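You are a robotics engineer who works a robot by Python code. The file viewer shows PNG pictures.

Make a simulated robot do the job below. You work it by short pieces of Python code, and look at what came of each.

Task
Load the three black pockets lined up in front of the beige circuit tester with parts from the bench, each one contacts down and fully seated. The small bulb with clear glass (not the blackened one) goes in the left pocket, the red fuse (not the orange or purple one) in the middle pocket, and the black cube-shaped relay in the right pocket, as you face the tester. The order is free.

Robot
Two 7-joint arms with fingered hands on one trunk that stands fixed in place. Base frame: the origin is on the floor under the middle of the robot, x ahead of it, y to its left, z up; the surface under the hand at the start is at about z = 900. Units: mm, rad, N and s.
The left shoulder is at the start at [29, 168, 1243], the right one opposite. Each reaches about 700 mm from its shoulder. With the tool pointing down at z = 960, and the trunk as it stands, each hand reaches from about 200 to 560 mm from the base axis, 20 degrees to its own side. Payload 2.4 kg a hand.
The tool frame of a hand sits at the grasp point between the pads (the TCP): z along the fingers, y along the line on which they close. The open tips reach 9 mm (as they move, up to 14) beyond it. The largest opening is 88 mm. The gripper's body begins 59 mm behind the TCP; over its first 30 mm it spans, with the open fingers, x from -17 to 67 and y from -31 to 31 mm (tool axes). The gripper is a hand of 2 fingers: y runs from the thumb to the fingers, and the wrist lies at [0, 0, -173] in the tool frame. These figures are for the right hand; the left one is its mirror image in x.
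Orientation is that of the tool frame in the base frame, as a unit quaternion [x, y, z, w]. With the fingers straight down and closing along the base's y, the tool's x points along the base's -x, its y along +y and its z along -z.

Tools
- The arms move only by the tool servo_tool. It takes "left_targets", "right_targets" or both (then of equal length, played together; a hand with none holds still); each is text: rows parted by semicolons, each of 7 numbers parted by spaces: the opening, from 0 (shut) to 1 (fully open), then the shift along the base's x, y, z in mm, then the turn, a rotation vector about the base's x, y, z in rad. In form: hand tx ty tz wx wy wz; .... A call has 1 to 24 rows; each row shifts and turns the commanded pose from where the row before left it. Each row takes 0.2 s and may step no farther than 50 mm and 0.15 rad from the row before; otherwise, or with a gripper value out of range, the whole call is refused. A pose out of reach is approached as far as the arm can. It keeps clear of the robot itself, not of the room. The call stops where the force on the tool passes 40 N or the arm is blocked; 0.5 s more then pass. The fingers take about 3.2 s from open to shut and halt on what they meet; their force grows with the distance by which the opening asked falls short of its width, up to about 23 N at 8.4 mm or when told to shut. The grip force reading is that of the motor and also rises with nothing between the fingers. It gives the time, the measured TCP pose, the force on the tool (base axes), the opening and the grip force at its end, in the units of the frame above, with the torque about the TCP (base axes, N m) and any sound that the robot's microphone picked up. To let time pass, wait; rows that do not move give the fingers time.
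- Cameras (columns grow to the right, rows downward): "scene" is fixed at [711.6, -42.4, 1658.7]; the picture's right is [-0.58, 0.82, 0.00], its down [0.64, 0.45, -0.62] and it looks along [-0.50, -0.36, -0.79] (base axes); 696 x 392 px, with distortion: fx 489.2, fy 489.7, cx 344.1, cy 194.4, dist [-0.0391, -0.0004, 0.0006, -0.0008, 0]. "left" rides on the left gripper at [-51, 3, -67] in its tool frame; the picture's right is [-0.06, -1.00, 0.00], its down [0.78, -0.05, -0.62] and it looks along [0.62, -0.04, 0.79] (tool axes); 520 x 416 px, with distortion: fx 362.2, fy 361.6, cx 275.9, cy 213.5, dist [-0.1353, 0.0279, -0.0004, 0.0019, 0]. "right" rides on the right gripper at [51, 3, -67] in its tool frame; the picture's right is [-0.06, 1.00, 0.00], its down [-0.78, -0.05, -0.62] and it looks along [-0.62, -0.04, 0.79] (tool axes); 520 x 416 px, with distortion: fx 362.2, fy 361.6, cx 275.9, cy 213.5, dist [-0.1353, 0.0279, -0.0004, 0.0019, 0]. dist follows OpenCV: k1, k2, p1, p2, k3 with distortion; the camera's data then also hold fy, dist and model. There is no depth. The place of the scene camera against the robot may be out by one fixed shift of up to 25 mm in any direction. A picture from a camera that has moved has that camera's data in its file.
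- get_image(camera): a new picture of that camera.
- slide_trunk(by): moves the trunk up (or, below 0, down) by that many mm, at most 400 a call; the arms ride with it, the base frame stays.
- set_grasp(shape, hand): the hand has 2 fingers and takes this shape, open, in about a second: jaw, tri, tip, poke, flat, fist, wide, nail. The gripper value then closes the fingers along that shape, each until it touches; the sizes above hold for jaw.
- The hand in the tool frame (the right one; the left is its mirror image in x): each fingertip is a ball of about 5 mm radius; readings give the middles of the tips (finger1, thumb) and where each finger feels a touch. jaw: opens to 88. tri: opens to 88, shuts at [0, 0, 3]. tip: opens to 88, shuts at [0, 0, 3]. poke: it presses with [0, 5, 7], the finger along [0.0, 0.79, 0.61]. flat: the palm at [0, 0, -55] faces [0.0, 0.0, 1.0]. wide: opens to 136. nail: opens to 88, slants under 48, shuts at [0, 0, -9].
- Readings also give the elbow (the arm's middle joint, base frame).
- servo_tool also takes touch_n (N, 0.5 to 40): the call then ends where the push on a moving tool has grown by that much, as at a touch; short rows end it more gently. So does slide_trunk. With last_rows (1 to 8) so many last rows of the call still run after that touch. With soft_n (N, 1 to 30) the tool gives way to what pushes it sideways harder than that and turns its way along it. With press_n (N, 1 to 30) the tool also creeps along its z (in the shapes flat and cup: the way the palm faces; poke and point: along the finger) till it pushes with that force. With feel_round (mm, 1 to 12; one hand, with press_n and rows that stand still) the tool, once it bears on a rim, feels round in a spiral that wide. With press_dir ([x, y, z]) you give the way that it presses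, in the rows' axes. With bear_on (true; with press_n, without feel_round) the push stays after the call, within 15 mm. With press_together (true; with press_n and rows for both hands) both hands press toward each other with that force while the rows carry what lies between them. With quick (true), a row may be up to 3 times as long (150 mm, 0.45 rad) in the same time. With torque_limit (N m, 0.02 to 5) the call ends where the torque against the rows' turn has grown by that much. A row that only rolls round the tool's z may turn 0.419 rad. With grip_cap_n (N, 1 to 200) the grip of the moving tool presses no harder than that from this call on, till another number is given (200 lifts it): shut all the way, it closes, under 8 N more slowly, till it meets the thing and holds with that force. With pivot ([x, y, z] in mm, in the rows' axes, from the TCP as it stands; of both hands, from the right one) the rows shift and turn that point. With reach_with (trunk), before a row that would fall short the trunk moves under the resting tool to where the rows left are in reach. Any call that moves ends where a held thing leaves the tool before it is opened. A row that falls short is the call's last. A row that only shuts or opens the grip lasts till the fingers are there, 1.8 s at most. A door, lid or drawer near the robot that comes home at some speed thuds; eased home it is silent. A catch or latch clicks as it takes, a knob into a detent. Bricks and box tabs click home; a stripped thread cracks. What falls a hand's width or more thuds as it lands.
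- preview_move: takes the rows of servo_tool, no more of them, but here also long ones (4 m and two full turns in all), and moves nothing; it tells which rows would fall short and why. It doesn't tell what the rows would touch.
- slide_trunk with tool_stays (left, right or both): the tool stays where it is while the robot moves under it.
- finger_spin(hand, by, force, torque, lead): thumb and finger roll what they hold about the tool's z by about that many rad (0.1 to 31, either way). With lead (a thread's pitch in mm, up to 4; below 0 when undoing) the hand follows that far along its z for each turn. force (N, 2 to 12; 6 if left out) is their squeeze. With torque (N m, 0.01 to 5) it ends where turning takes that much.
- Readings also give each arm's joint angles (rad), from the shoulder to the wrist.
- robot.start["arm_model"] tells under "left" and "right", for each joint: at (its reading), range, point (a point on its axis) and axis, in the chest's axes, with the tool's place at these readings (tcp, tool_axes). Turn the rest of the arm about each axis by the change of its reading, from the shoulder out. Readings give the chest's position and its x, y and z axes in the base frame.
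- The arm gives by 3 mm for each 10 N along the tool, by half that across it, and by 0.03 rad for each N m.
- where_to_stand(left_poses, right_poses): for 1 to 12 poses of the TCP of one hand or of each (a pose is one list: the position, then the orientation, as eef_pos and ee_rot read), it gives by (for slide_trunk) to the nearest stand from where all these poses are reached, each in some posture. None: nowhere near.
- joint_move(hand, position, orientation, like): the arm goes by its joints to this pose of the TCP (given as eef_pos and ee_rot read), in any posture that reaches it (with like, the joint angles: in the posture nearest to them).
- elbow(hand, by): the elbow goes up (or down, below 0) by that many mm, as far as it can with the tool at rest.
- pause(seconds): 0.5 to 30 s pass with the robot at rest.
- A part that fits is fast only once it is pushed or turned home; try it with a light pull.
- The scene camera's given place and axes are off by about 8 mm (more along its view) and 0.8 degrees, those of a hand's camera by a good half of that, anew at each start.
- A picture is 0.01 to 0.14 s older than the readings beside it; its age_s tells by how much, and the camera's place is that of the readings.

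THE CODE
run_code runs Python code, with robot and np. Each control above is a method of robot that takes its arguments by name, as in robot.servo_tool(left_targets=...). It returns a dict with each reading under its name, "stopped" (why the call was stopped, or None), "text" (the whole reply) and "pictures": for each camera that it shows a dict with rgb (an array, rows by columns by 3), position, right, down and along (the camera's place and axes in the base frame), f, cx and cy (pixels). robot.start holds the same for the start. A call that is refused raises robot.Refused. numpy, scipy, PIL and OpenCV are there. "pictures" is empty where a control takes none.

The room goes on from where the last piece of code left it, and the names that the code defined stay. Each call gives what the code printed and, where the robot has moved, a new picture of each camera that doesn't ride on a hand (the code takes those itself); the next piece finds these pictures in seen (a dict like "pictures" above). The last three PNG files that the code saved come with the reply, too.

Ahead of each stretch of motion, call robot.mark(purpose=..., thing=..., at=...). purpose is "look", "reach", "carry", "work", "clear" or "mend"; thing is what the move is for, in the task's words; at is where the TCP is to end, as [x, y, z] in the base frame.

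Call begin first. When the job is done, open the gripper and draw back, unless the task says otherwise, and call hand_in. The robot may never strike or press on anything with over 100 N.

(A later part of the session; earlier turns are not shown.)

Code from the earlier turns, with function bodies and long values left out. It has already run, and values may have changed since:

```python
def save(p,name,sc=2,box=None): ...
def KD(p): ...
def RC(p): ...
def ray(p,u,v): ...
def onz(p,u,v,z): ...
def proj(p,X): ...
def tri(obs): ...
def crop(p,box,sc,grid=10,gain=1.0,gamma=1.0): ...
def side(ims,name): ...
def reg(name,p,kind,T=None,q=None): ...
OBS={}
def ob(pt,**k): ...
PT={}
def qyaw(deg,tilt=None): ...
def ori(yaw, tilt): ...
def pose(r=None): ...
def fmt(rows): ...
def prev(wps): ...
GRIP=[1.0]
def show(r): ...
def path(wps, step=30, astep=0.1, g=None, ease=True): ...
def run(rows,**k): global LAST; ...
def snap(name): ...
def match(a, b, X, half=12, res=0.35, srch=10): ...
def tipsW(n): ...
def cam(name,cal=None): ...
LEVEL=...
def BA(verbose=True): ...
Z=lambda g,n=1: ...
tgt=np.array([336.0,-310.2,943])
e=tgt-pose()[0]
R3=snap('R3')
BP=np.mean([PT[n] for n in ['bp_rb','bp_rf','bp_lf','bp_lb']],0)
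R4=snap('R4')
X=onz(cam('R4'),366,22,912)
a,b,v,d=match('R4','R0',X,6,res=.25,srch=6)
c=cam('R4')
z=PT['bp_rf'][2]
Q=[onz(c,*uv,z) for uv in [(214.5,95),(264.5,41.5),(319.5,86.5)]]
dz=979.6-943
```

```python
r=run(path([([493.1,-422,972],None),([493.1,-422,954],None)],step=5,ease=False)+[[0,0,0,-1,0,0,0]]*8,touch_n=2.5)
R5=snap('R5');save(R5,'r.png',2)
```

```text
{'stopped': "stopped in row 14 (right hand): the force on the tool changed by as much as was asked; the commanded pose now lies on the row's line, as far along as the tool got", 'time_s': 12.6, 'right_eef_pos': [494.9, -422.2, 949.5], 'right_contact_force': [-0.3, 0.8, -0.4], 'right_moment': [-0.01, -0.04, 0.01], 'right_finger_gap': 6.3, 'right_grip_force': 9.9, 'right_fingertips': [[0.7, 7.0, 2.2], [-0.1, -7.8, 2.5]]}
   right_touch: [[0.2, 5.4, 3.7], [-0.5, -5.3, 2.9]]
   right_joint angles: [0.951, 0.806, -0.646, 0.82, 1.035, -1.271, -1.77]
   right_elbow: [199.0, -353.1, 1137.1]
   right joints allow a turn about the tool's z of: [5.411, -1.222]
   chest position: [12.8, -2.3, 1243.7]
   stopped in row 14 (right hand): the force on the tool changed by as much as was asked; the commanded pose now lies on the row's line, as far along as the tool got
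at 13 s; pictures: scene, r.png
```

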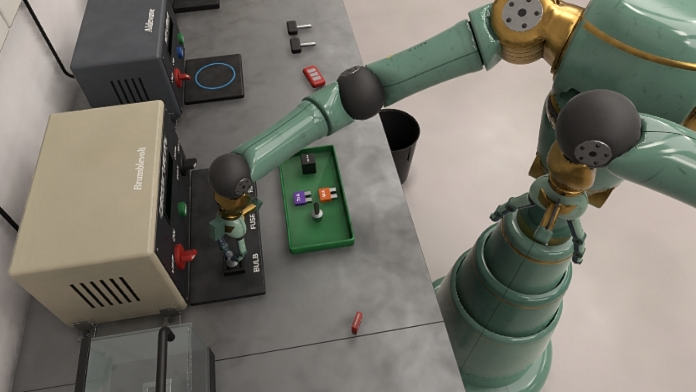

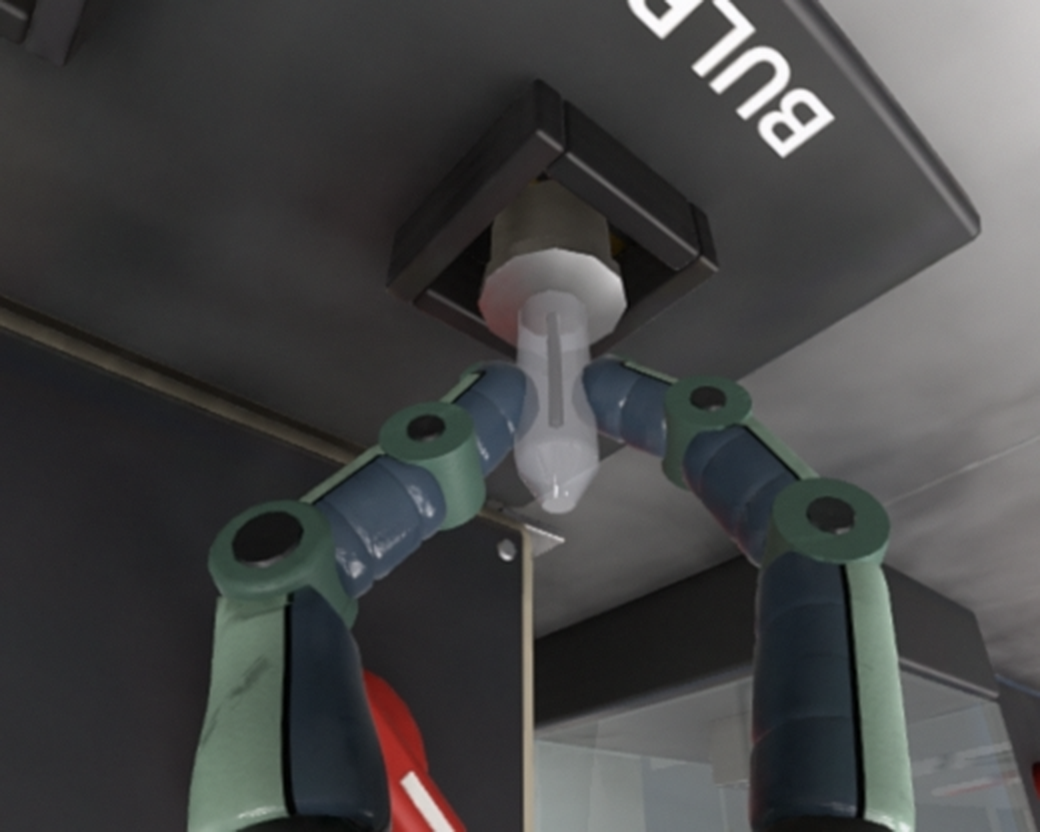

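```python
robot.mark(purpose='work',thing='small bulb with clear glass',at=[494.5,-422,948.5])
r=run(Z(0,3),press_n=5,press_dir=[0,0,-1])
R6=snap('R6');side([crop(R5,(180,30,370,270),3,gamma=.6),crop(R6,(180,30,370,270),3,gamma=.6)],'a.png')
```

```text
{'stopped': None, 'time_s': 13.3, 'right_eef_pos': [494.1, -422.3, 950.4], 'right_contact_force': [0.5, 0.3, 4.6], 'right_moment': [-0.02, -0.02, 0.03], 'right_finger_gap': 6.3, 'right_grip_force': 10.1, 'right_fingertips': [[0.7, 7.0, 2.2], [-0.4, -8.2, 2.2]]}
   right_mean force: [-0.24, 0.04, 3.47]
   right_touch: [[-0.3, 4.9, 3.2], [-0.3, -5.0, 3.1]]
   right_joint angles: [0.955, 0.801, -0.646, 0.806, 1.033, -1.264, -1.778]
   right_elbow: [201.4, -350.0, 1138.6]
   right joints allow a turn about the tool's z of: [5.236, -1.222]
   chest position: [13.5, -0.7, 1242.0]
at 13 s; pictures: scene, a.png
```

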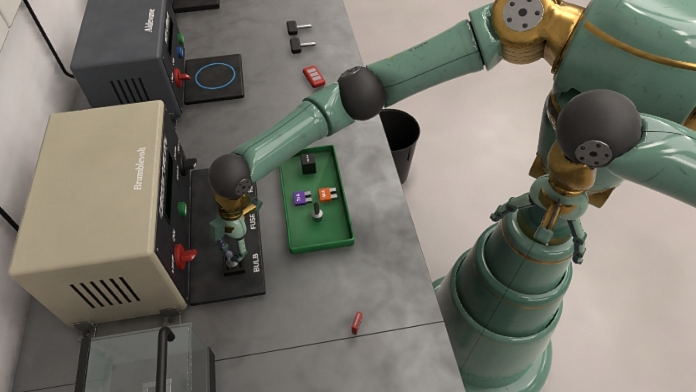

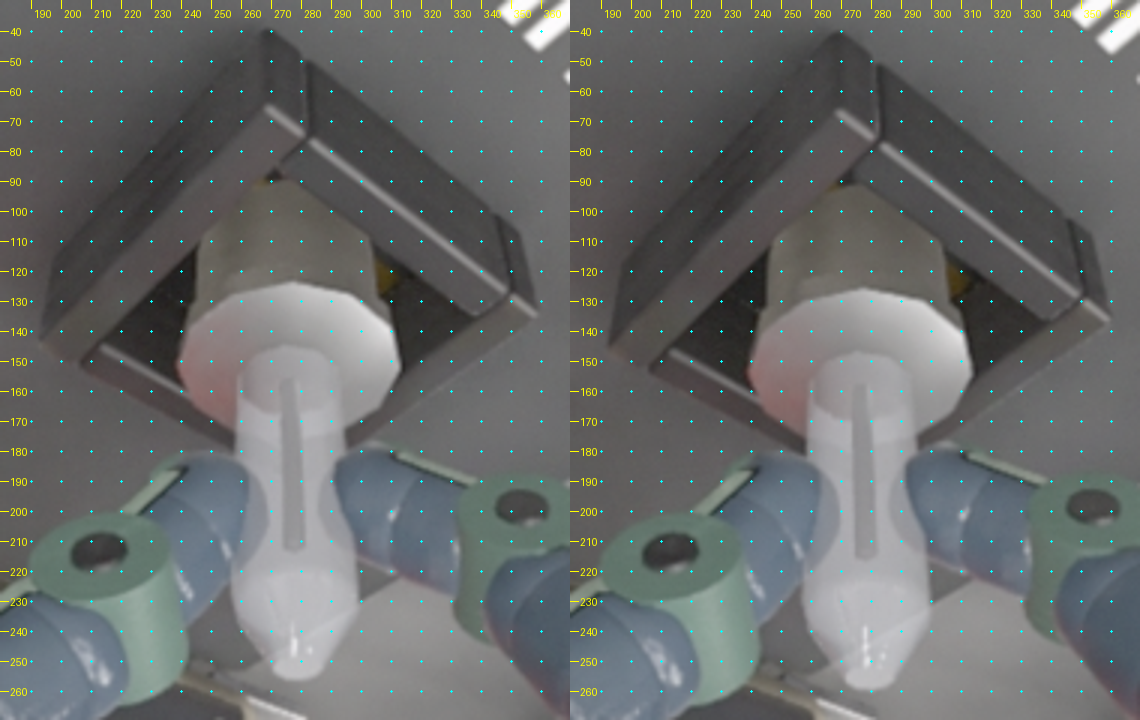

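```python
robot.mark(purpose='clear',thing='small bulb with clear glass',at=[488,-419,982])
r=run(Z(0.3)+path([([492,-422,968],None),([486,-418,985],None)],step=14,g=0.3))
R7=snap('R7');save(R7,'a.png',2)
F=np.mean([PT['f%d'%i] for i in range(1,5)],0);d=PT['f4']+PT['f3']-PT['f1']-PT['f2'];fy=np.degrees(np.arctan2(d[1],d[0]));print(F,fy)
robot.mark(purpose='reach',thing='red fuse',at=[458,-181,931])
r=run(path([([478,-385,995],ori(-4,16)),([457,-200,995],ori(fy-86,16)),([455,-170,972],ori(fy-90,16))],step=25,astep=.125,g=0.55)+Z(.55))
R8=snap('R8');save(R8,'r.png',2)
c=cam('R8')
for n in ['f1','f2','f3','f4','fb1','fb2']: print(n,proj(c,PT[n]))
```

```text
{'stopped': None, 'time_s': 15.4, 'right_eef_pos': [486.0, -415.5, 981.6], 'right_contact_force': [0.5, -0.4, -0.6], 'right_moment': [0.01, -0.02, 0.02], 'right_finger_gap': 27.6, 'right_grip_force': 0.1, 'right_fingertips': [[-0.1, 18.5, 3.2], [0.6, -18.6, 2.2]]}
   right_joint angles: [0.929, 0.883, -0.627, 1.005, 1.049, -1.365, -1.674]
   right_elbow: [186.4, -365.1, 1142.7]
   right joints allow a turn about the tool's z of: [5.585, -1.222]
   chest position: [14.1, -0.9, 1244.8]
[ 459.07 -182.07  934.15] 15.118862456040373
{'stopped': None, 'time_s': 18.7, 'right_eef_pos': [453.9, -169.2, 973.0], 'right_contact_force': [-0.3, 0.5, -0.4], 'right_moment': [0.0, 0.0, 0.0], 'right_finger_gap': 47.3, 'right_grip_force': 0.2, 'right_fingertips': [[-0.3, 28.5, 2.9], [-0.7, -30.4, 3.2]]}
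   right_joint angles: [0.885, 0.419, -0.784, 1.47, 0.565, -1.95, 0.316]
   right_elbow: [234.6, -259.2, 1089.1]
   right joints allow a turn about the tool's z of: [2.793, -3.665]
   chest position: [14.7, -0.5, 1244.9]
f1 [[239.33 148.88]]
f2 [[237.72 132.41]]
f3 [[318.43 127.86]]
f4 [[316.59 145.18]]
fb1 [[252.34  88.86]]
fb2 [[249.2   76.28]]
at 19 s; pictures: scene, a.png, r.png
```

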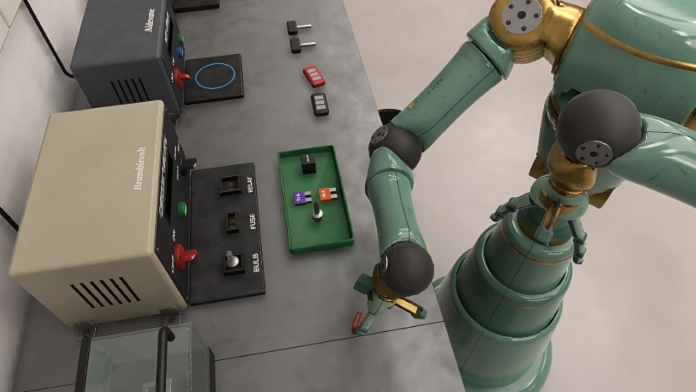

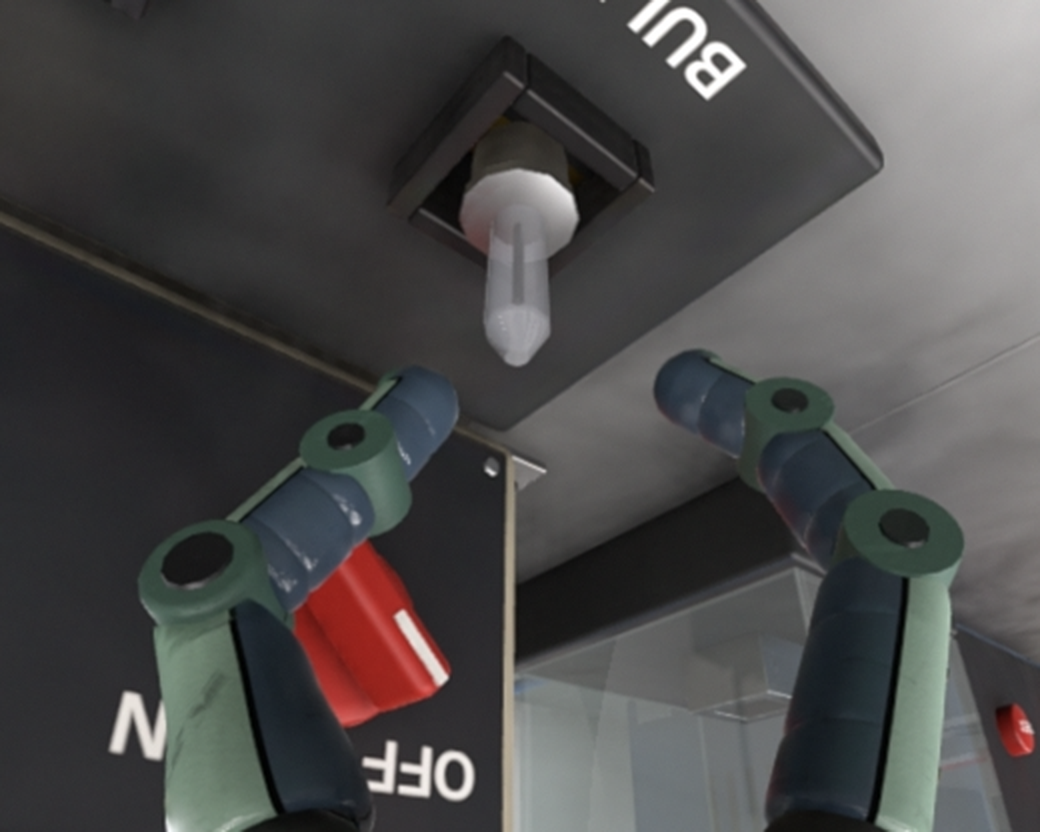

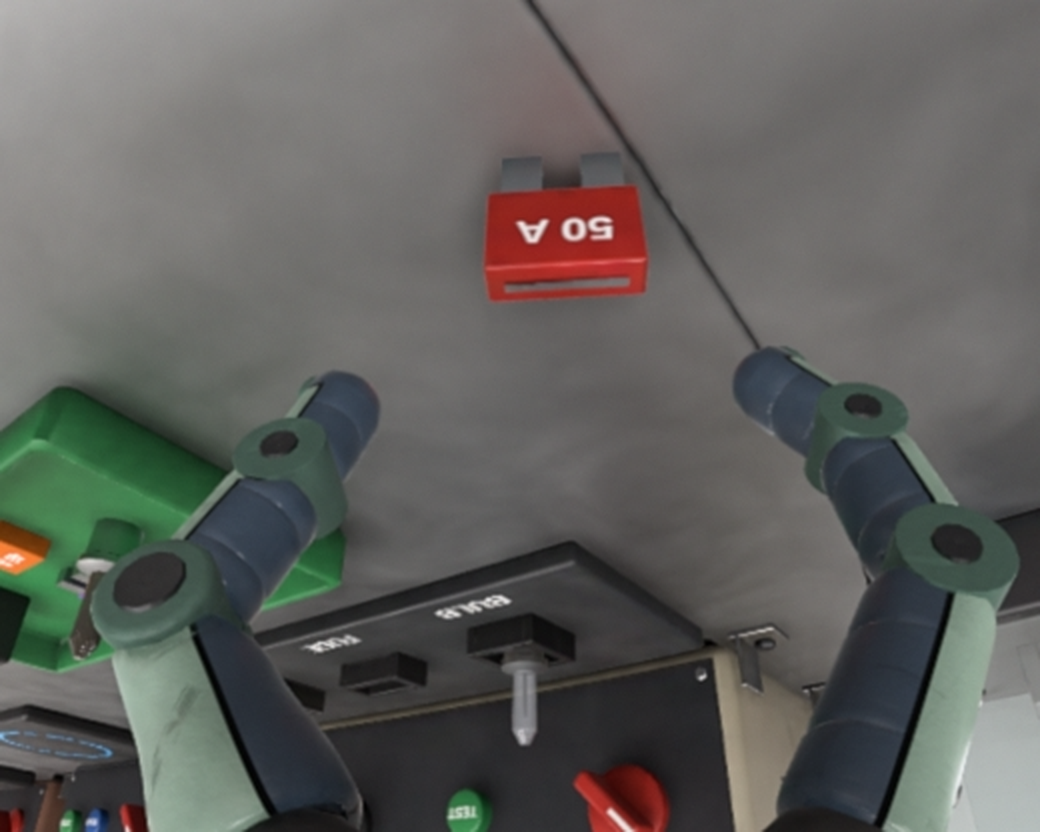

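```python
side([crop(R8,(230,65,335,160),7),crop(R8,(160,260,300,380),5,gamma=.6)],'a.png')
c=cam('R8')
for n in ['bp_lf','bp_lb','bp_rf','fp_lf','fp_lb','fp_rf','pl_lf']: print(n,proj(c,PT[n]))
print(prev([([459,-181,931],ori(fy-90,16)),([459,-185,975],ori(fy-88,16)),([420,-330,985],ori(-55,16)),([415,-465,985],ori(-44.3,16)),([429,-485,965],ori(-44.3,16))]))
```

```text
bp_lf [[263.78 318.01]]
bp_lb [[285.28 328.13]]
bp_rf [[231.39 325.51]]
fp_lf [[195.79 336.4 ]]
fp_lb [[210.86 341.71]]
fp_rf [[167.3  342.58]]
pl_lf [[283.34 279.03]]
every row is in reach
right fingertips at the last pose, as now bent (base frame): [[450.0, -467.0, 962.0], [409.0, -509.0, 962.0]]
at 19 s; pictures: scene, a.png
```

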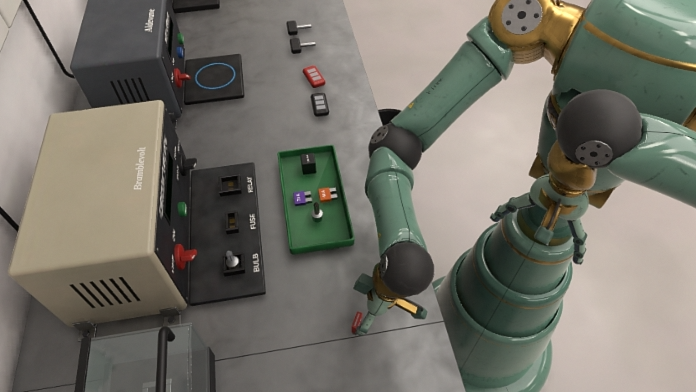

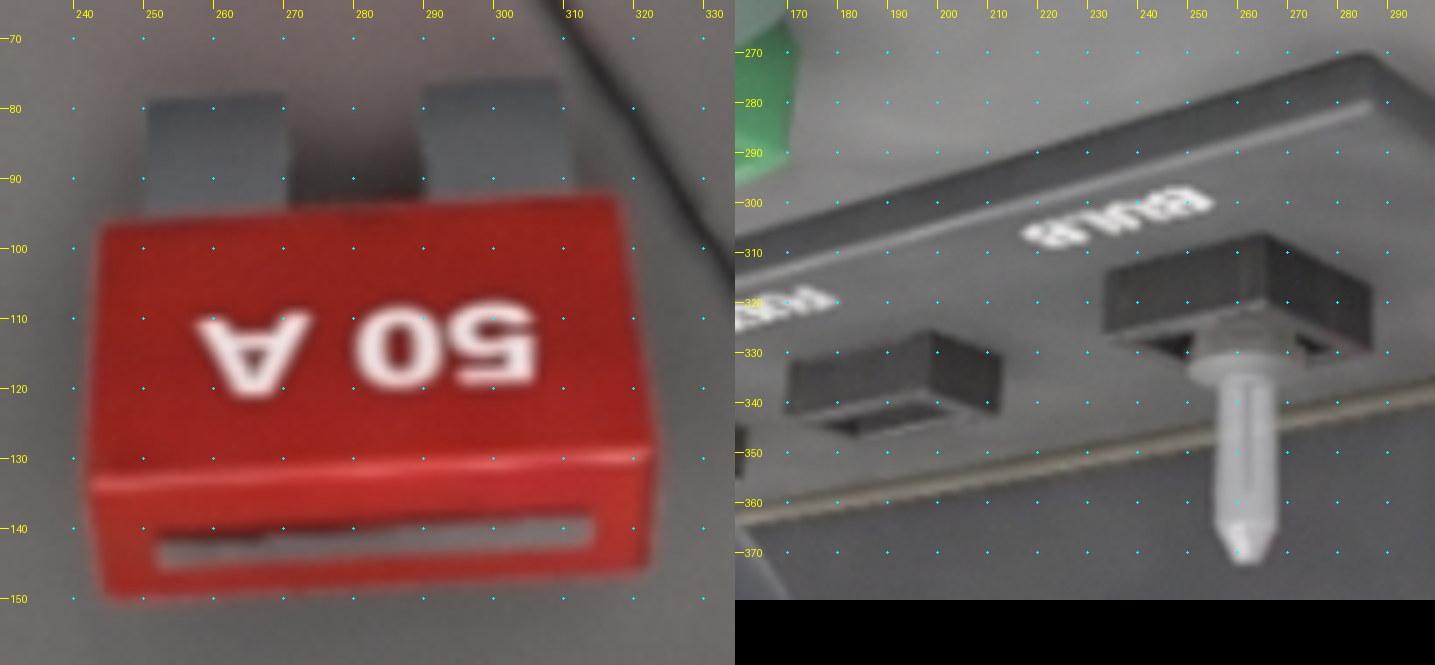

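```python
ob('f1',R8=(244.3,150.3));ob('f2',R8=(242,134));ob('f3',R8=(323.3,129.5));ob('f4',R8=(322.3,146));ob('fb2',R8=(250.7,78.7));ob('fm2',R8=(244,96.5))
ob('pl_lf',R8=(286,280.5));ob('bp_lf',R8=(265.5,319.7));ob('bp_lb',R8=(287.3,330));ob('bp_rf',R8=(233,327));ob('fp_lf',R8=(197.5,337.3));ob('fp_lb',R8=(212.8,342.7));ob('fp_rf',R8=(169,343))
BA(('bp','fp','f','pl','rp'))
c=cam('R8');z=np.mean([PT['f%d'%i][2] for i in range(1,5)])
Q=np.array([onz(c,*OBS['f%d'%i]['R8'],z) for i in range(1,5)]);d=Q[2]+Q[3]-Q[0]-Q[1];print(Q,Q.mean(0),np.degrees(np.arctan2(d[1],d[0])),np.linalg.norm(d)/2)
```

```text
rms 0.5776470190966493
scene [ 15.23   2.31 -30.15] [-1.43 -0.19  0.65] right [  0.51  -0.35 -11.42] [-0.33 -0.    0.25] [-0.3   0.01]
{'R0': array([ 0.12,  0.16,  0.11, -0.27, -0.  , -0.02]), 'R1': array([-0.23, -0.15, -0.17,  0.1 ,  0.01,  0.02]), 'R2': array([ 0.24,  0.03,  0.09, -0.  ,  0.04,  0.03]), 'R4': array([ 0.03,  0.14, -0.14, -0.03,  0.05,  0.  ]), 'R8': array([-0.16, -0.19,  0.09,  0.11, -0.09, -0.02])}
rp_rf [ 336.86 -549.15  925.09] [0.1, 0.0]
rp_lf [ 365.43 -519.58  925.09] [0.7, 0.3]
rp_lb [ 394.79 -549.6   925.04] [0.4, 0.2]
bp_rb [ 492.26 -446.77  924.93] [0.8, 0.6, 0.4]
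bp_rf [ 467.54 -422.13  925.  ] [1.2, 0.5, 0.1, 0.3]
bp_lf [ 492.97 -396.22  925.26] [0.4, 0.2, 0.2, 0.3]
bp_lb [ 518.2  -421.7   925.24] [0.5, 0.4, 0.5]
fp_rb [ 421.81 -507.45  925.11] [0.6, 1.5, 0.8]
fp_rf [ 406.36 -492.77  924.91] [0.3, 0.3, 0.1, 0.5]
fp_lf [ 435.93 -462.38  925.16] [0.2, 0.2, 0.4, 0.1]
fp_lb [ 451.92 -479.08  925.08] [0.4, 0.9, 0.7, 0.2]
f1 [ 447.3  -189.86  933.8 ] [0.3, 0.5, 0.2, 0.5, 0.3]
f2 [ 445.47 -182.04  933.86] [0.4, 0.1, 0.1, 0.2, 0.1]
f3 [ 472.82 -174.47  934.16] [0.7, 0.2, 0.1, 0.2, 0.2]
f4 [ 474.98 -182.5   933.87] [0.5, 0.4, 0.2, 0.2, 0.2]
pl_lf [ 499.88 -346.24  910.29] [0.4, 1.2, 0.2, 0.3, 0.7, 0.4]
fb1 [ 450.8  -187.53  899.39] [0.1, 0.4, 0.3]
fb2 [ 447.8  -181.87  900.09] [0.5, 0.4, 0.1, 0.3]
fm1 [ 448.14 -189.64  912.28] [0.4, 0.3, 0.4]
fm2 [ 445.48 -181.89  912.66] [0.3, 0.4, 0.1, 0.3]
fp_rf0 [ 407.7  -494.11  910.52] [0.1, 0.1]
fp_lf0 [ 437.59 -463.85  910.61] [0.0, 0.0]
fil [ 337.56 -310.38  923.62] [0.3, 0.2]
bp_rf0 [ 466.53 -421.21  914.91] [0.2, 0.5]
[('S0', array([ 0.5, -1.7])), ('S0', array([ 0.7, -0.4])), ('S0', array([-0.1,  1.2])), ('S0', array([0.5, 0.8])), ('R0', array([ 0.5, -4. ])), ('R0', array([6.6, 0.6])), ('R1', array([4.2, 1.3])), ('R1', array([-2.8,  0.1])), ('S1', array([ 0.5, -0.5])), ('S1', array([ 0.9, -0.4])), ('R2', array([-2.3, -2. ])), ('R2', array([-0. ,  0.9])), ('S2', array([-0.3,  0.6])), ('S2', array([-0.2,  0.3]))]
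[[ 447.37 -189.8   933.92]
 [ 445.49 -182.01  933.92]
 [ 472.96 -174.72  933.92]
 [ 475.01 -182.42  933.92]] [ 460.21 -182.24  933.92] 14.918656953406533 28.51955307003762
at 19 s; pictures: none, as the robot has not moved
```

```python
fy=14.95;Rf=ori(fy-90,16);FC=np.array([460.2,-182.2,926]);tgt=FC-3*Rf.as_matrix()[:,2];print(tgt)
r=run(path([(tgt+[0,1,16],Rf),(tgt,Rf)],step=13,g=.48)+Z(.48))
e=tgt-pose()[0];et=Rf.inv().apply(e);print(e,et,np.degrees((pose()[1]*Rf.inv()).as_rotvec()))
R9=snap('R9');save(R9,'r.png',2)
c=cam('R9')
for n in ['f1','f2','f3','f4','fb2']: print(n,proj(c,PT[n]))
crop(R9,(180,100,380,250),5).save('a.png')
```

```text
[ 459.99 -181.4   928.88]
{'stopped': None, 'time_s': 20.2, 'right_eef_pos': [459.7, -185.1, 928.4], 'right_contact_force': [0.5, -0.5, 0.2], 'right_moment': [0.01, 0.01, 0.0], 'right_finger_gap': 41.7, 'right_grip_force': 0.0, 'right_fingertips': [[-0.2, 26.1, 3.1], [-1.0, -26.2, 2.1]]}
   right_joint angles: [0.836, 0.417, -0.801, 1.346, 0.529, -1.799, 0.279]
   right_elbow: [226.6, -262.5, 1075.7]
   right joints allow a turn about the tool's z of: [3.491, -3.491]
   chest position: [14.7, -0.5, 1244.9]
[0.29 3.7  0.48] [ 3.23  1.23 -1.43] [-0.08  0.11 -0.12]
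f1 [[221.98 232.38]]
f2 [[216.88 214.76]]
f3 [[335.62 209.02]]
f4 [[333.2  227.13]]
fb2 [[233.86 122.53]]
at 20 s; pictures: scene, r.png, a.png
```

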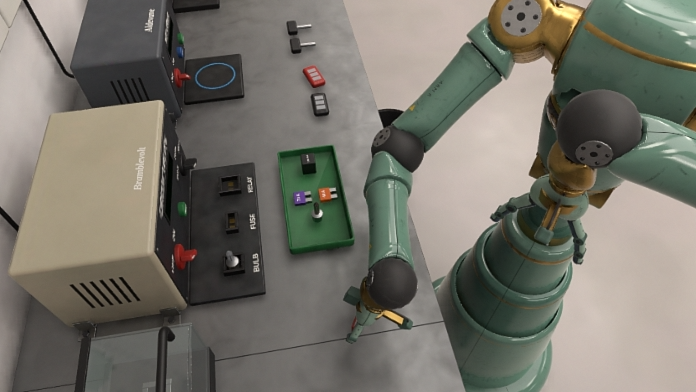

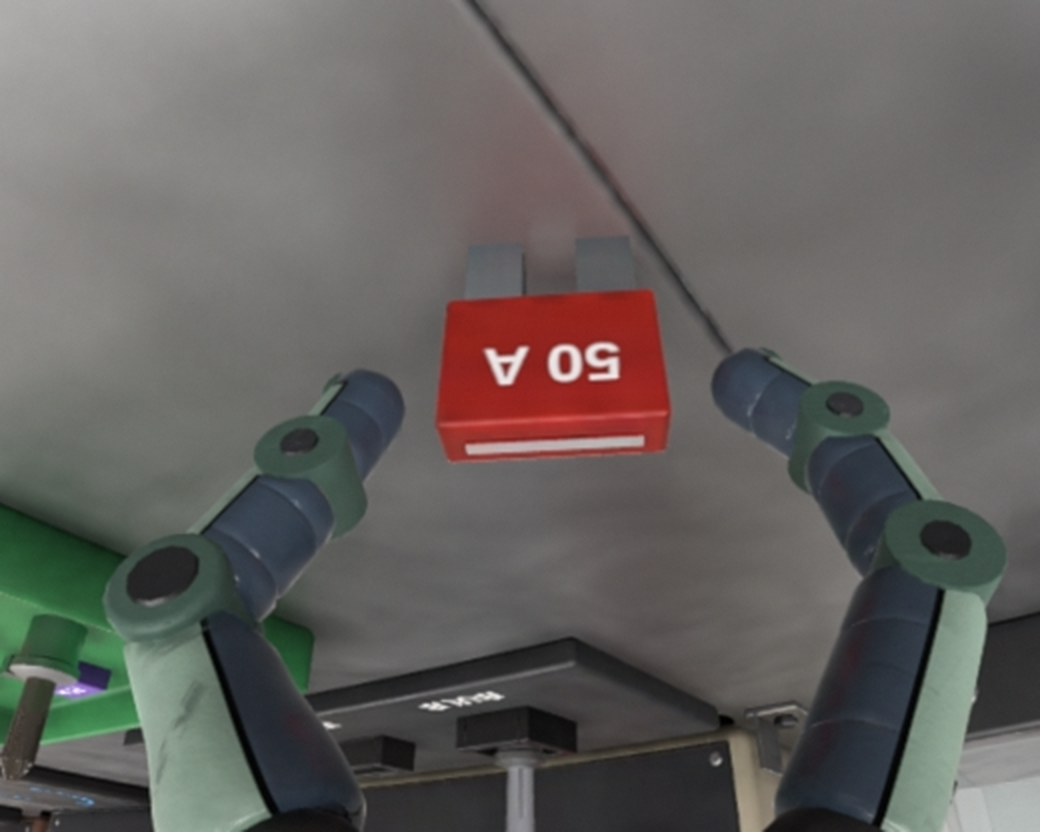

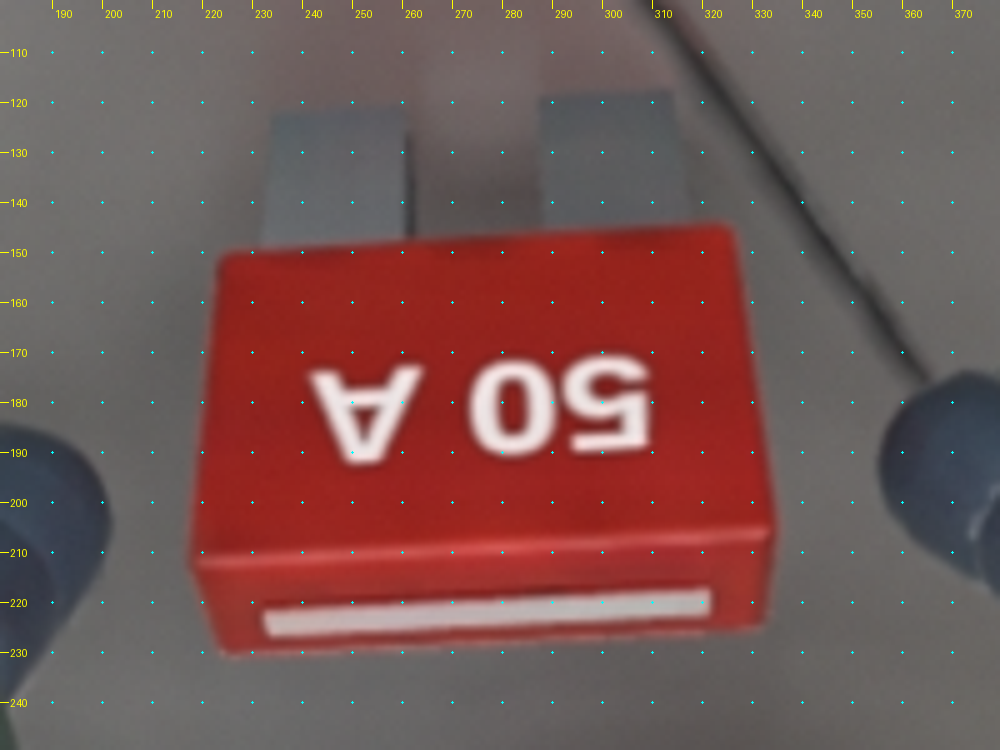

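```python
tgt=tgt+[0,-0.4,-0.6]
r=run(path([(tgt,Rf)])+Z(.48))
e=tgt-pose()[0];hd=np.array([np.cos(np.radians(fy-90)),np.sin(np.radians(fy-90)),0]);print(e,e@hd)
if abs(e@hd)<1.0:
    r=run(Z(0,2),grip_cap_n=10)
R10=snap('R10');save(R10,'r.png',2)
c=cam('R10')
for n in ['f1','f2','f3','f4','fb2']: print(n,proj(c,PT[n]))
crop(R10,(180,100,380,250),5).save('a.png')
```

```text
{'stopped': None, 'time_s': 20.7, 'right_eef_pos': [460.5, -180.7, 928.7], 'right_contact_force': [-1.0, 0.2, -0.8], 'right_moment': [-0.03, -0.02, -0.01], 'right_finger_gap': 41.7, 'right_grip_force': 0.0, 'right_fingertips': [[-0.2, 26.1, 3.1], [-1.0, -26.2, 2.1]]}
   right_joint angles: [0.838, 0.408, -0.805, 1.344, 0.525, -1.803, 0.284]
   right_elbow: [225.5, -256.9, 1077.9]
   right joints allow a turn about the tool's z of: [3.491, -3.491]
   chest position: [14.7, -0.4, 1244.9]
[-0.51 -1.1  -0.42] 0.93138263664924
{'stopped': None, 'time_s': 22.1, 'right_eef_pos': [460.6, -180.8, 928.8], 'right_contact_force': [-1.1, 0.4, -0.6], 'right_moment': [-0.02, 0.0, 0.0], 'right_finger_gap': 25.8, 'right_grip_force': 9.2, 'right_fingertips': [[-0.3, 17.1, 2.8], [0.4, -18.1, 3.8]]}
   right_mean force: [0.17, 0.22, -0.12]
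   right_touch: [[0.3, 14.0, 3.1], [0.9, -14.7, 3.4]]
   right_joint angles: [0.838, 0.408, -0.805, 1.344, 0.525, -1.803, 0.284]
   right_elbow: [228.1, -256.7, 1079.3]
   right joints allow a turn about the tool's z of: [3.491, -3.491]
   chest position: [14.7, -0.5, 1244.9]
f1 [[224.61 239.46]]
f2 [[219.86 223.07]]
f3 [[333.45 217.41]]
f4 [[331.31 234.22]]
fb2 [[235.38 132.56]]
at 22 s; pictures: scene, r.png, a.png
```

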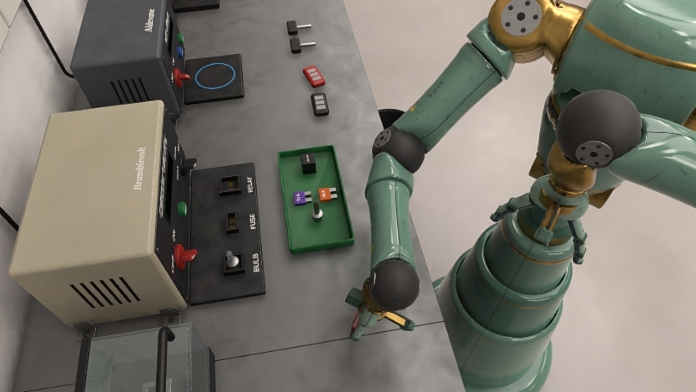

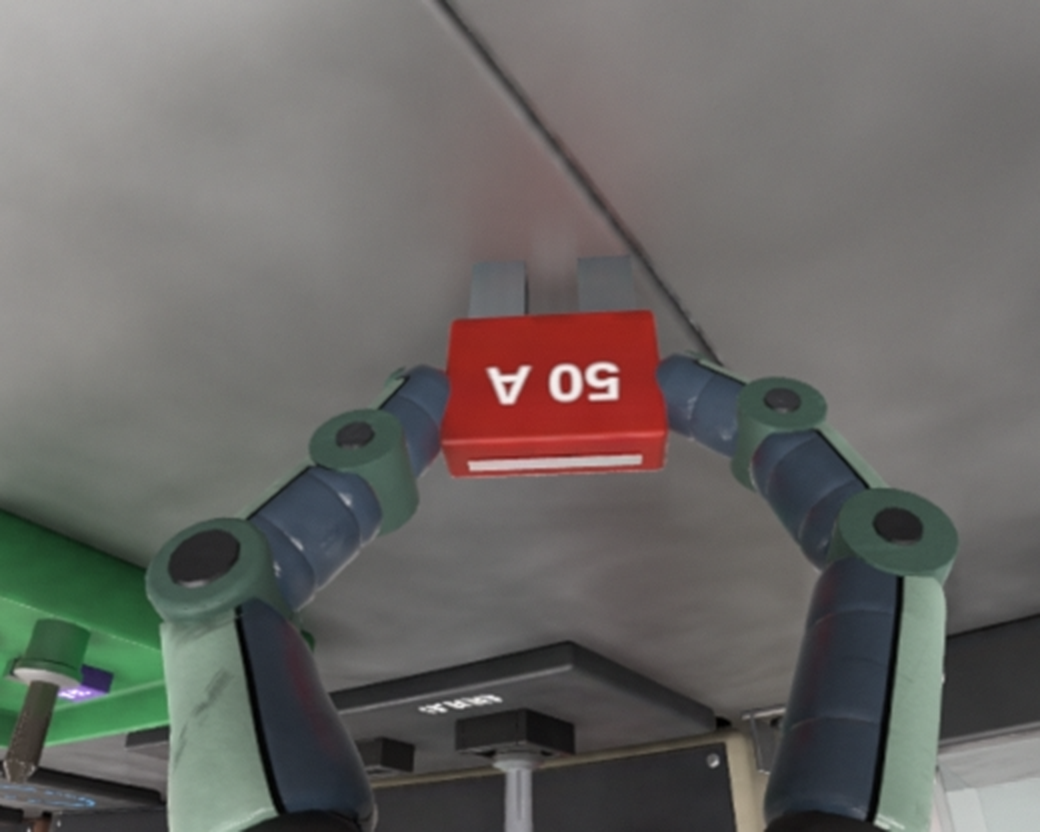

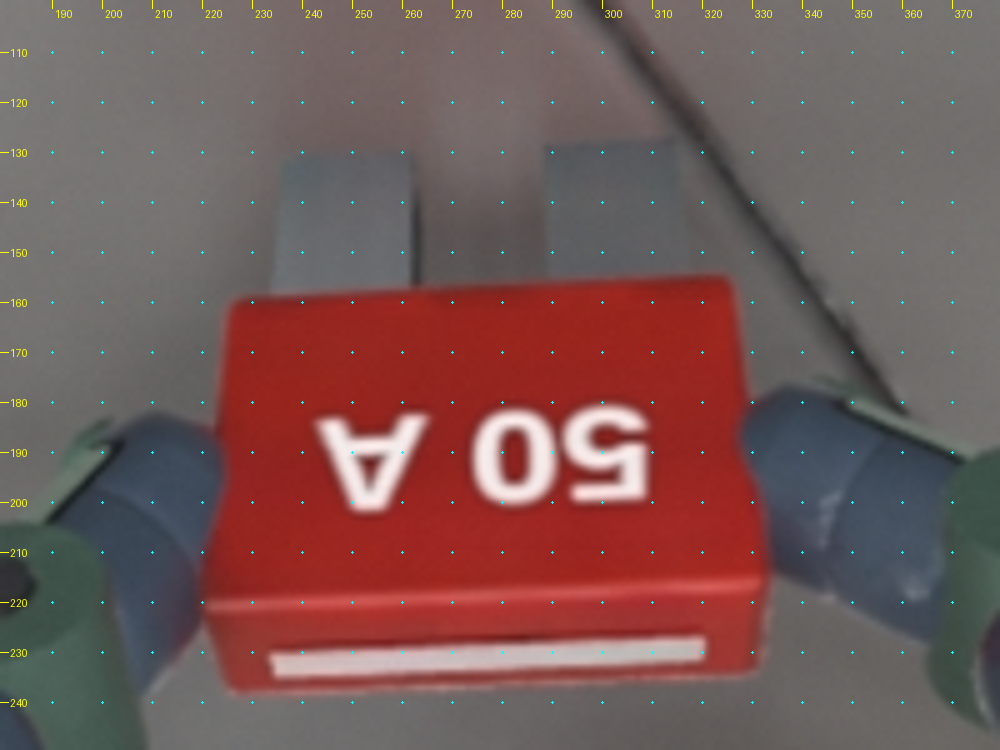

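```python
Tg,Rg=pose()
robot.mark(purpose='carry',thing='red fuse',at=[428,-484,939])
Rp=ori(-44.5,16)
r=run(path([([460,-183,950],None),([452,-225,982],ori(-69,16)),([427,-455,985],ori(-45,16)),([428,-483.5,969],Rp)],step=22)+Z(0))
R11=snap('R11');save(R11,'r.png',2)
crop(R11,(180,40,380,250),5,gamma=.6).save('a.png')
c=cam('R11')
for n in ['fp_rb','fp_rf','fp_lf','fp_lb','fp_rf0','fp_lf0']: print(n,proj(c,PT[n]))
```

```text
{'stopped': None, 'time_s': 25.9, 'right_eef_pos': [426.6, -483.5, 968.7], 'right_contact_force': [-1.0, 0.1, -0.7], 'right_moment': [0.01, 0.01, 0.01], 'right_finger_gap': 25.2, 'right_grip_force': 10.3, 'right_fingertips': [[-0.3, 17.1, 2.8], [0.4, -18.1, 3.8]]}
   right_touch: [[0.7, 14.4, 2.6], [-0.3, -15.5, 2.6]]
   right_joint angles: [0.74, 1.037, -0.552, 1.131, 0.946, -1.368, -0.897]
   right_elbow: [145.0, -394.9, 1146.2]
   right joints allow a turn about the tool's z of: [4.887, -2.094]
   chest position: [13.9, -2.2, 1243.1]
fp_rb [[220.08 133.76]]
fp_rf [[206.81  83.83]]
fp_lf [[340.3   73.74]]
fp_lb [[334.04 129.19]]
fp_rf0 [[212.02  64.54]]
fp_lf0 [[334.3   55.59]]
at 26 s; pictures: scene, r.png, a.png
```

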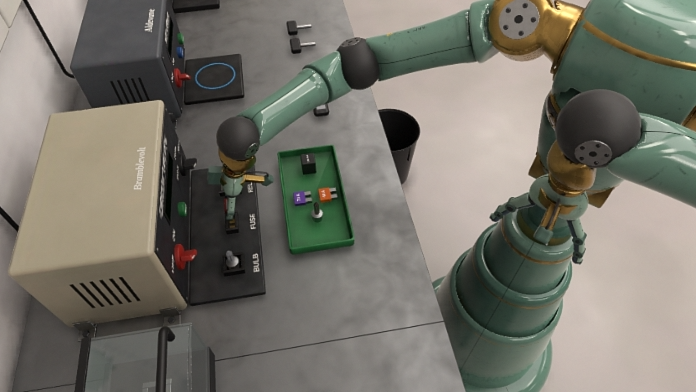

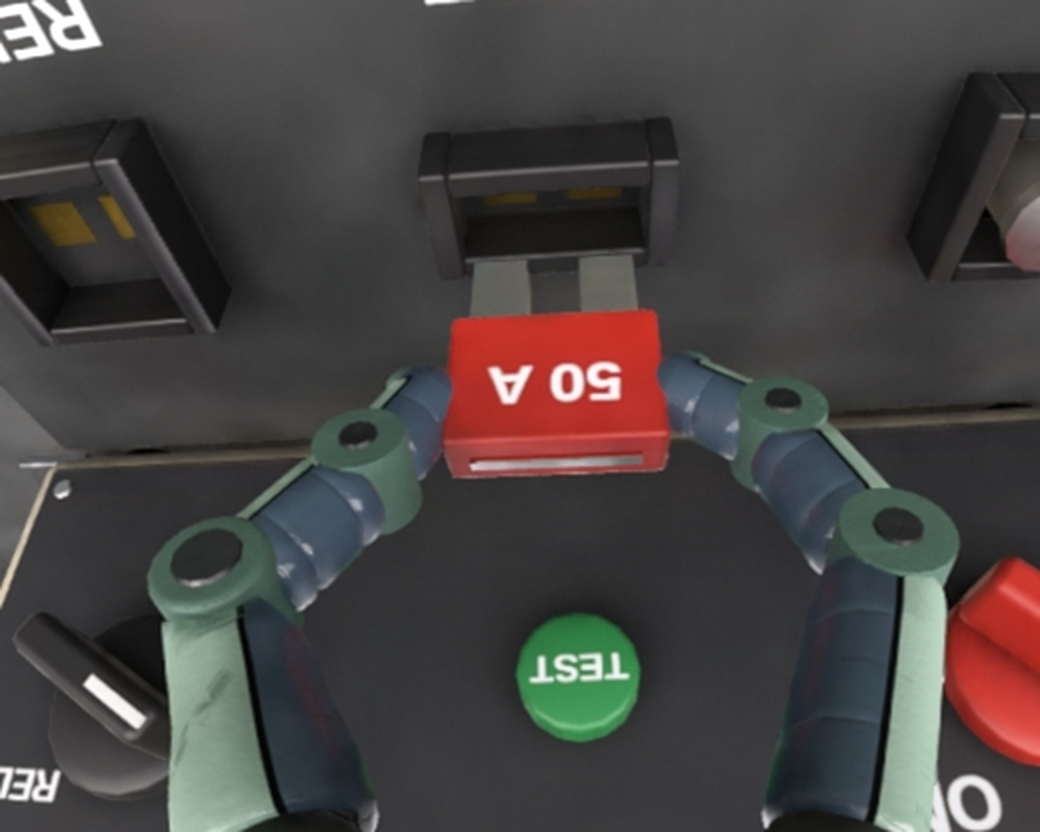

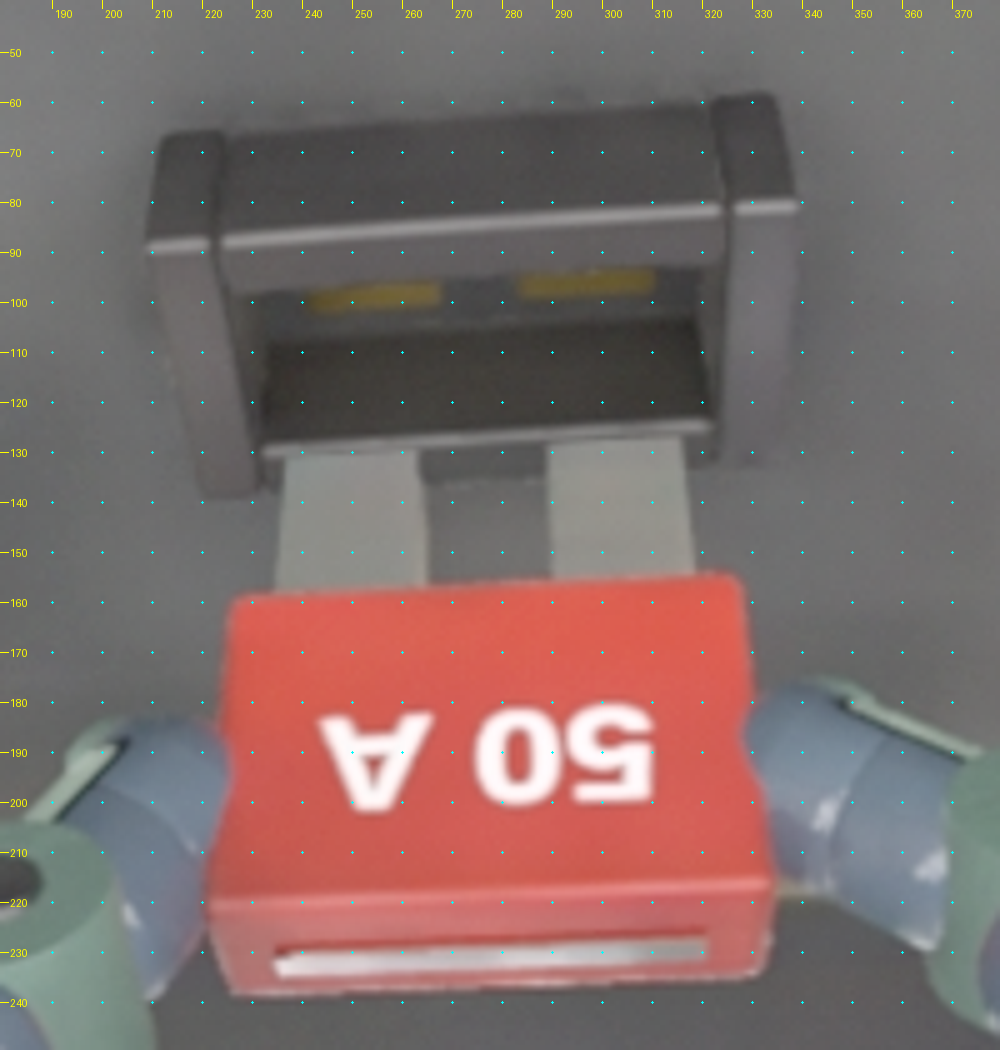

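```python
S11=seen['scene'];reg('S11',S11,'scene')
ob('fp_rf',R11=(208.7,89));ob('fp_lf',R11=(339.5,80.5));ob('fp_rb',R11=(219.5,139));ob('fp_lb',R11=(333,132));ob('fp_rf0',R11=(211.8,66.3));ob('fp_lf0',R11=(334.3,58))
ob('f1',R9=(223.7,230.7));ob('f2',R9=(217.5,212.5));ob('f3',R9=(334.7,206));ob('f4',R9=(332.3,225.3));ob('fb2',R9=(233.7,122.3));ob('fm2',R9=(223.3,150.3))
ob('green',R11=(289,335));OBS['green'].pop('R11')
BA(('bp','fp','f','pl','rp'))
c=cam('R11');z=PT['fp_rf'][2]
Q=np.array([onz(c,*OBS[n]['R11'],z) for n in ['fp_rb','fp_rf','fp_lf','fp_lb']]);d=Q[2]+Q[3]-Q[0]-Q[1];print(Q,Q.mean(0),np.degrees(np.arctan2(d[1],d[0])),np.linalg.norm(d)/2,np.linalg.norm(Q[0]+Q[3]-Q[1]-Q[2])/2)
FP=Q.mean(0)
Q=np.array([onz(c,*uv,z) for uv in [(232,130),(225.5,98),(324,93),(322,124.5)]]);d=Q[2]+Q[3]-Q[0]-Q[1];print('inner',Q.mean(0),np.linalg.norm(d)/2,np.linalg.norm(Q[0]+Q[3]-Q[1]-Q[2])/2)
T,Rn=pose();Fq=np.array([T+(Rn*Rg.inv()).apply(PT['f%d'%i]-Tg) for i in range(1,5)]);d=Fq[2]+Fq[3]-Fq[0]-Fq[1];print('fuse',Fq.mean(0),np.degrees(np.arctan2(d[1],d[0])),proj(c,Fq))
side([crop(S11,(210,190,255,240),14,gamma=.6),crop(R11,(0,50,125,180),6,gamma=.6)],'a.png')
print(proj(cam('S11'),Fq.mean(0)-[0,0,21]),proj(cam('S11'),FP))
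```

```text
rms 0.617164676656976
scene [ 16.84   3.21 -28.44] [-1.36 -0.31  0.64] right [  0.41  -0.36 -12.37] [-0.31 -0.05  0.11] [-0.63  0.23]
{'R0': array([ 0.12,  0.2 ,  0.06, -0.28,  0.  , -0.01]), 'R1': array([-0.18, -0.11, -0.13,  0.1 , -0.  ,  0.02]), 'R2': array([0.25, 0.  , 0.18, 0.02, 0.01, 0.03]), 'R4': array([-0.  ,  0.32, -0.03, -0.11,  0.03,  0.  ]), 'R8': array([-0.15, -0.3 ,  0.19,  0.09, -0.05, -0.06]), 'R9': array([-0.01,  0.17, -0.14, -0.02, -0.  ,  0.03]), 'R11': array([-0.02, -0.3 , -0.13,  0.09,  0.01, -0.01])}
rp_rf [ 336.99 -550.21  925.01] [0.1, 0.0]
rp_lf [ 365.59 -520.48  925.02] [0.7, 0.2]
rp_lb [ 395.1  -550.55  924.97] [0.4, 0.2]
bp_rb [ 492.51 -447.32  924.84] [0.9, 0.5, 0.4]
bp_rf [ 467.6  -422.55  924.9 ] [1.3, 0.4, 0.1, 0.2]
bp_lf [ 493.13 -396.5   925.15] [0.3, 0.2, 0.1, 0.2]
bp_lb [ 518.51 -422.05  925.12] [0.5, 0.4, 0.4]
fp_rb [ 422.27 -508.97  925.11] [0.5, 2.2, 0.3, 0.5]
fp_rf [ 406.96 -493.63  924.86] [0.3, 0.6, 0.3, 0.6, 0.4]
fp_lf [ 436.63 -463.5   925.09] [0.5, 0.8, 0.4, 0.5, 0.6]
fp_lb [ 451.99 -479.72  924.99] [0.3, 0.8, 0.9, 0.4, 0.4]
f1 [ 447.27 -189.94  933.46] [0.3, 0.7, 0.1, 0.7, 0.4, 0.6]
f2 [ 445.26 -182.11  933.45] [0.4, 0.1, 0.1, 0.2, 0.3, 0.1]
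f3 [ 472.67 -174.44  933.6 ] [0.7, 0.1, 0.2, 0.4, 0.6, 0.5]
f4 [ 474.82 -182.57  933.46] [0.5, 0.4, 0.2, 0.1, 0.5, 0.2]
pl_lf [ 499.93 -346.48  910.19] [0.3, 1.2, 0.1, 0.2, 0.6, 0.4]
fb1 [ 450.56 -187.71  898.98] [0.1, 0.5, 0.3]
fb2 [ 447.46 -182.07  899.71] [0.6, 0.4, 0.1, 0.6, 0.2]
fm1 [ 447.9  -189.78  911.89] [0.4, 0.2, 0.4]
fm2 [ 445.21 -181.99  912.2 ] [0.4, 0.5, 0.0, 0.3, 0.1]
fp_rf0 [ 406.82 -493.63  911.82] [0.7, 0.3, 0.3]
fp_lf0 [ 436.78 -463.63  911.69] [0.5, 0.2, 0.2]
fil [ 337.21 -310.66  923.61] [0.3, 0.2]
bp_rf0 [ 466.38 -421.63  915.17] [0.2, 0.4]
[('S0', array([ 0.3, -1.7])), ('S0', array([ 0.4, -0.5])), ('S0', array([-0.1,  1.3])), ('S0', array([0.6, 1. ])), ('R0', array([-0.1, -3.5])), ('R0', array([8.4, 0.1])), ('R1', array([4.2, 1.6])), ('R1', array([-1.6, -0.1])), ('S1', array([ 0.6, -0.4])), ('S1', array([ 1.1, -0.3])), ('R2', array([-1.9, -1.4])), ('R2', array([1.2, 1.2])), ('S2', array([-0.2,  0.7])), ('S2', array([-0.1,  0.4]))]
[[ 422.41 -509.41  924.86]
 [ 407.09 -493.6   924.86]
 [ 436.92 -463.73  924.86]
 [ 451.91 -479.75  924.86]] [ 429.58 -486.62  924.86] 45.096431828374165 42.025207323367674 21.976077075367012
inner [ 429.93 -486.56  924.86] 32.473219654105876 13.796039850314536
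fuse [ 426.81 -485.1   973.38] 45.664718009819964 [[222.25 234.53]
 [216.59 217.24]
 [331.59 211.36]
 [329.48 229.53]]
[[229.61 211.2 ]] [[230.93 220.23]]
at 26 s; pictures: a.png
```

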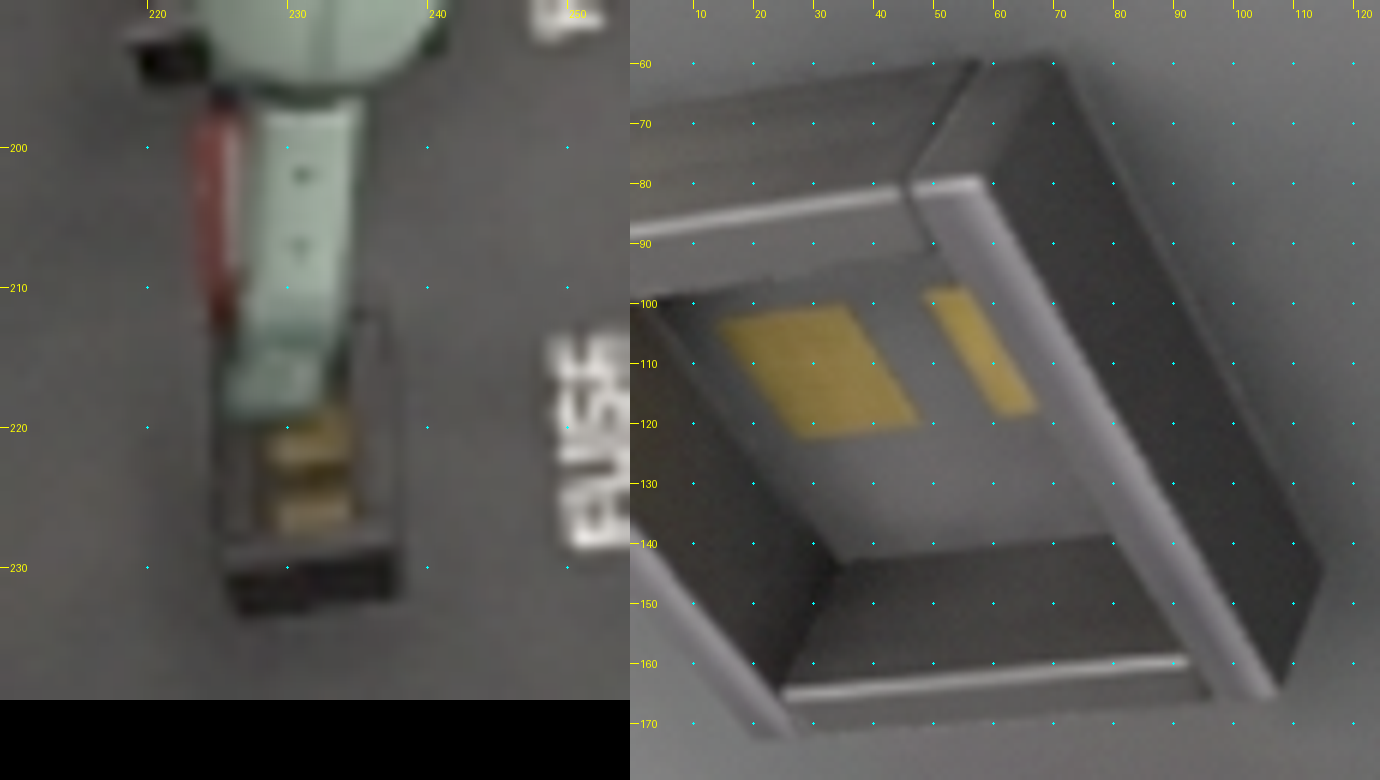

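```python
Fq=np.array([onz(c,*uv,973.4) for uv in [(226,238.7),(221,220.5),(334.3,216),(332,234.5)]]);print(Fq.mean(0))
T,Rn=pose();tg=T+[1.4,-1.0,0];Rp=ori(-44.8,16)
r=run(path([([tg[0],tg[1],961],Rp),([tg[0],tg[1],944],Rp)],step=5,ease=False)+[[0,0,0,-1,0,0,0]]*8,touch_n=2.5)
R12=snap('R12');save(R12,'r.png',2)
crop(R12,(180,80,380,260),5,gamma=.6).save('a.png')
```

```text
[ 428.83 -485.96  973.4 ]
{'stopped': "stopped in row 5 (right hand): the force on the tool changed by as much as was asked; the commanded pose now lies on the row's line, as far along as the tool got", 'time_s': 27.5, 'right_eef_pos': [429.7, -483.7, 952.7], 'right_contact_force': [0.0, -0.6, 1.0], 'right_moment': [0.02, 0.0, -0.01], 'right_finger_gap': 25.2, 'right_grip_force': 10.2, 'right_fingertips': [[-0.3, 17.1, 2.8], [0.4, -16.6, 2.0]]}
   right_touch: [[-0.1, 14.8, 2.7], [-0.5, -14.1, 2.3]]
   right_joint angles: [0.744, 1.0, -0.56, 1.066, 0.932, -1.326, -0.93]
   right_elbow: [149.4, -387.4, 1137.0]
   right joints allow a turn about the tool's z of: [4.887, -2.094]
   chest position: [13.6, -1.9, 1243.1]
   stopped in row 5 (right hand): the force on the tool changed by as much as was asked; the commanded pose now lies on the row's line, as far along as the tool got
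at 27 s; pictures: scene, r.png, a.png
```

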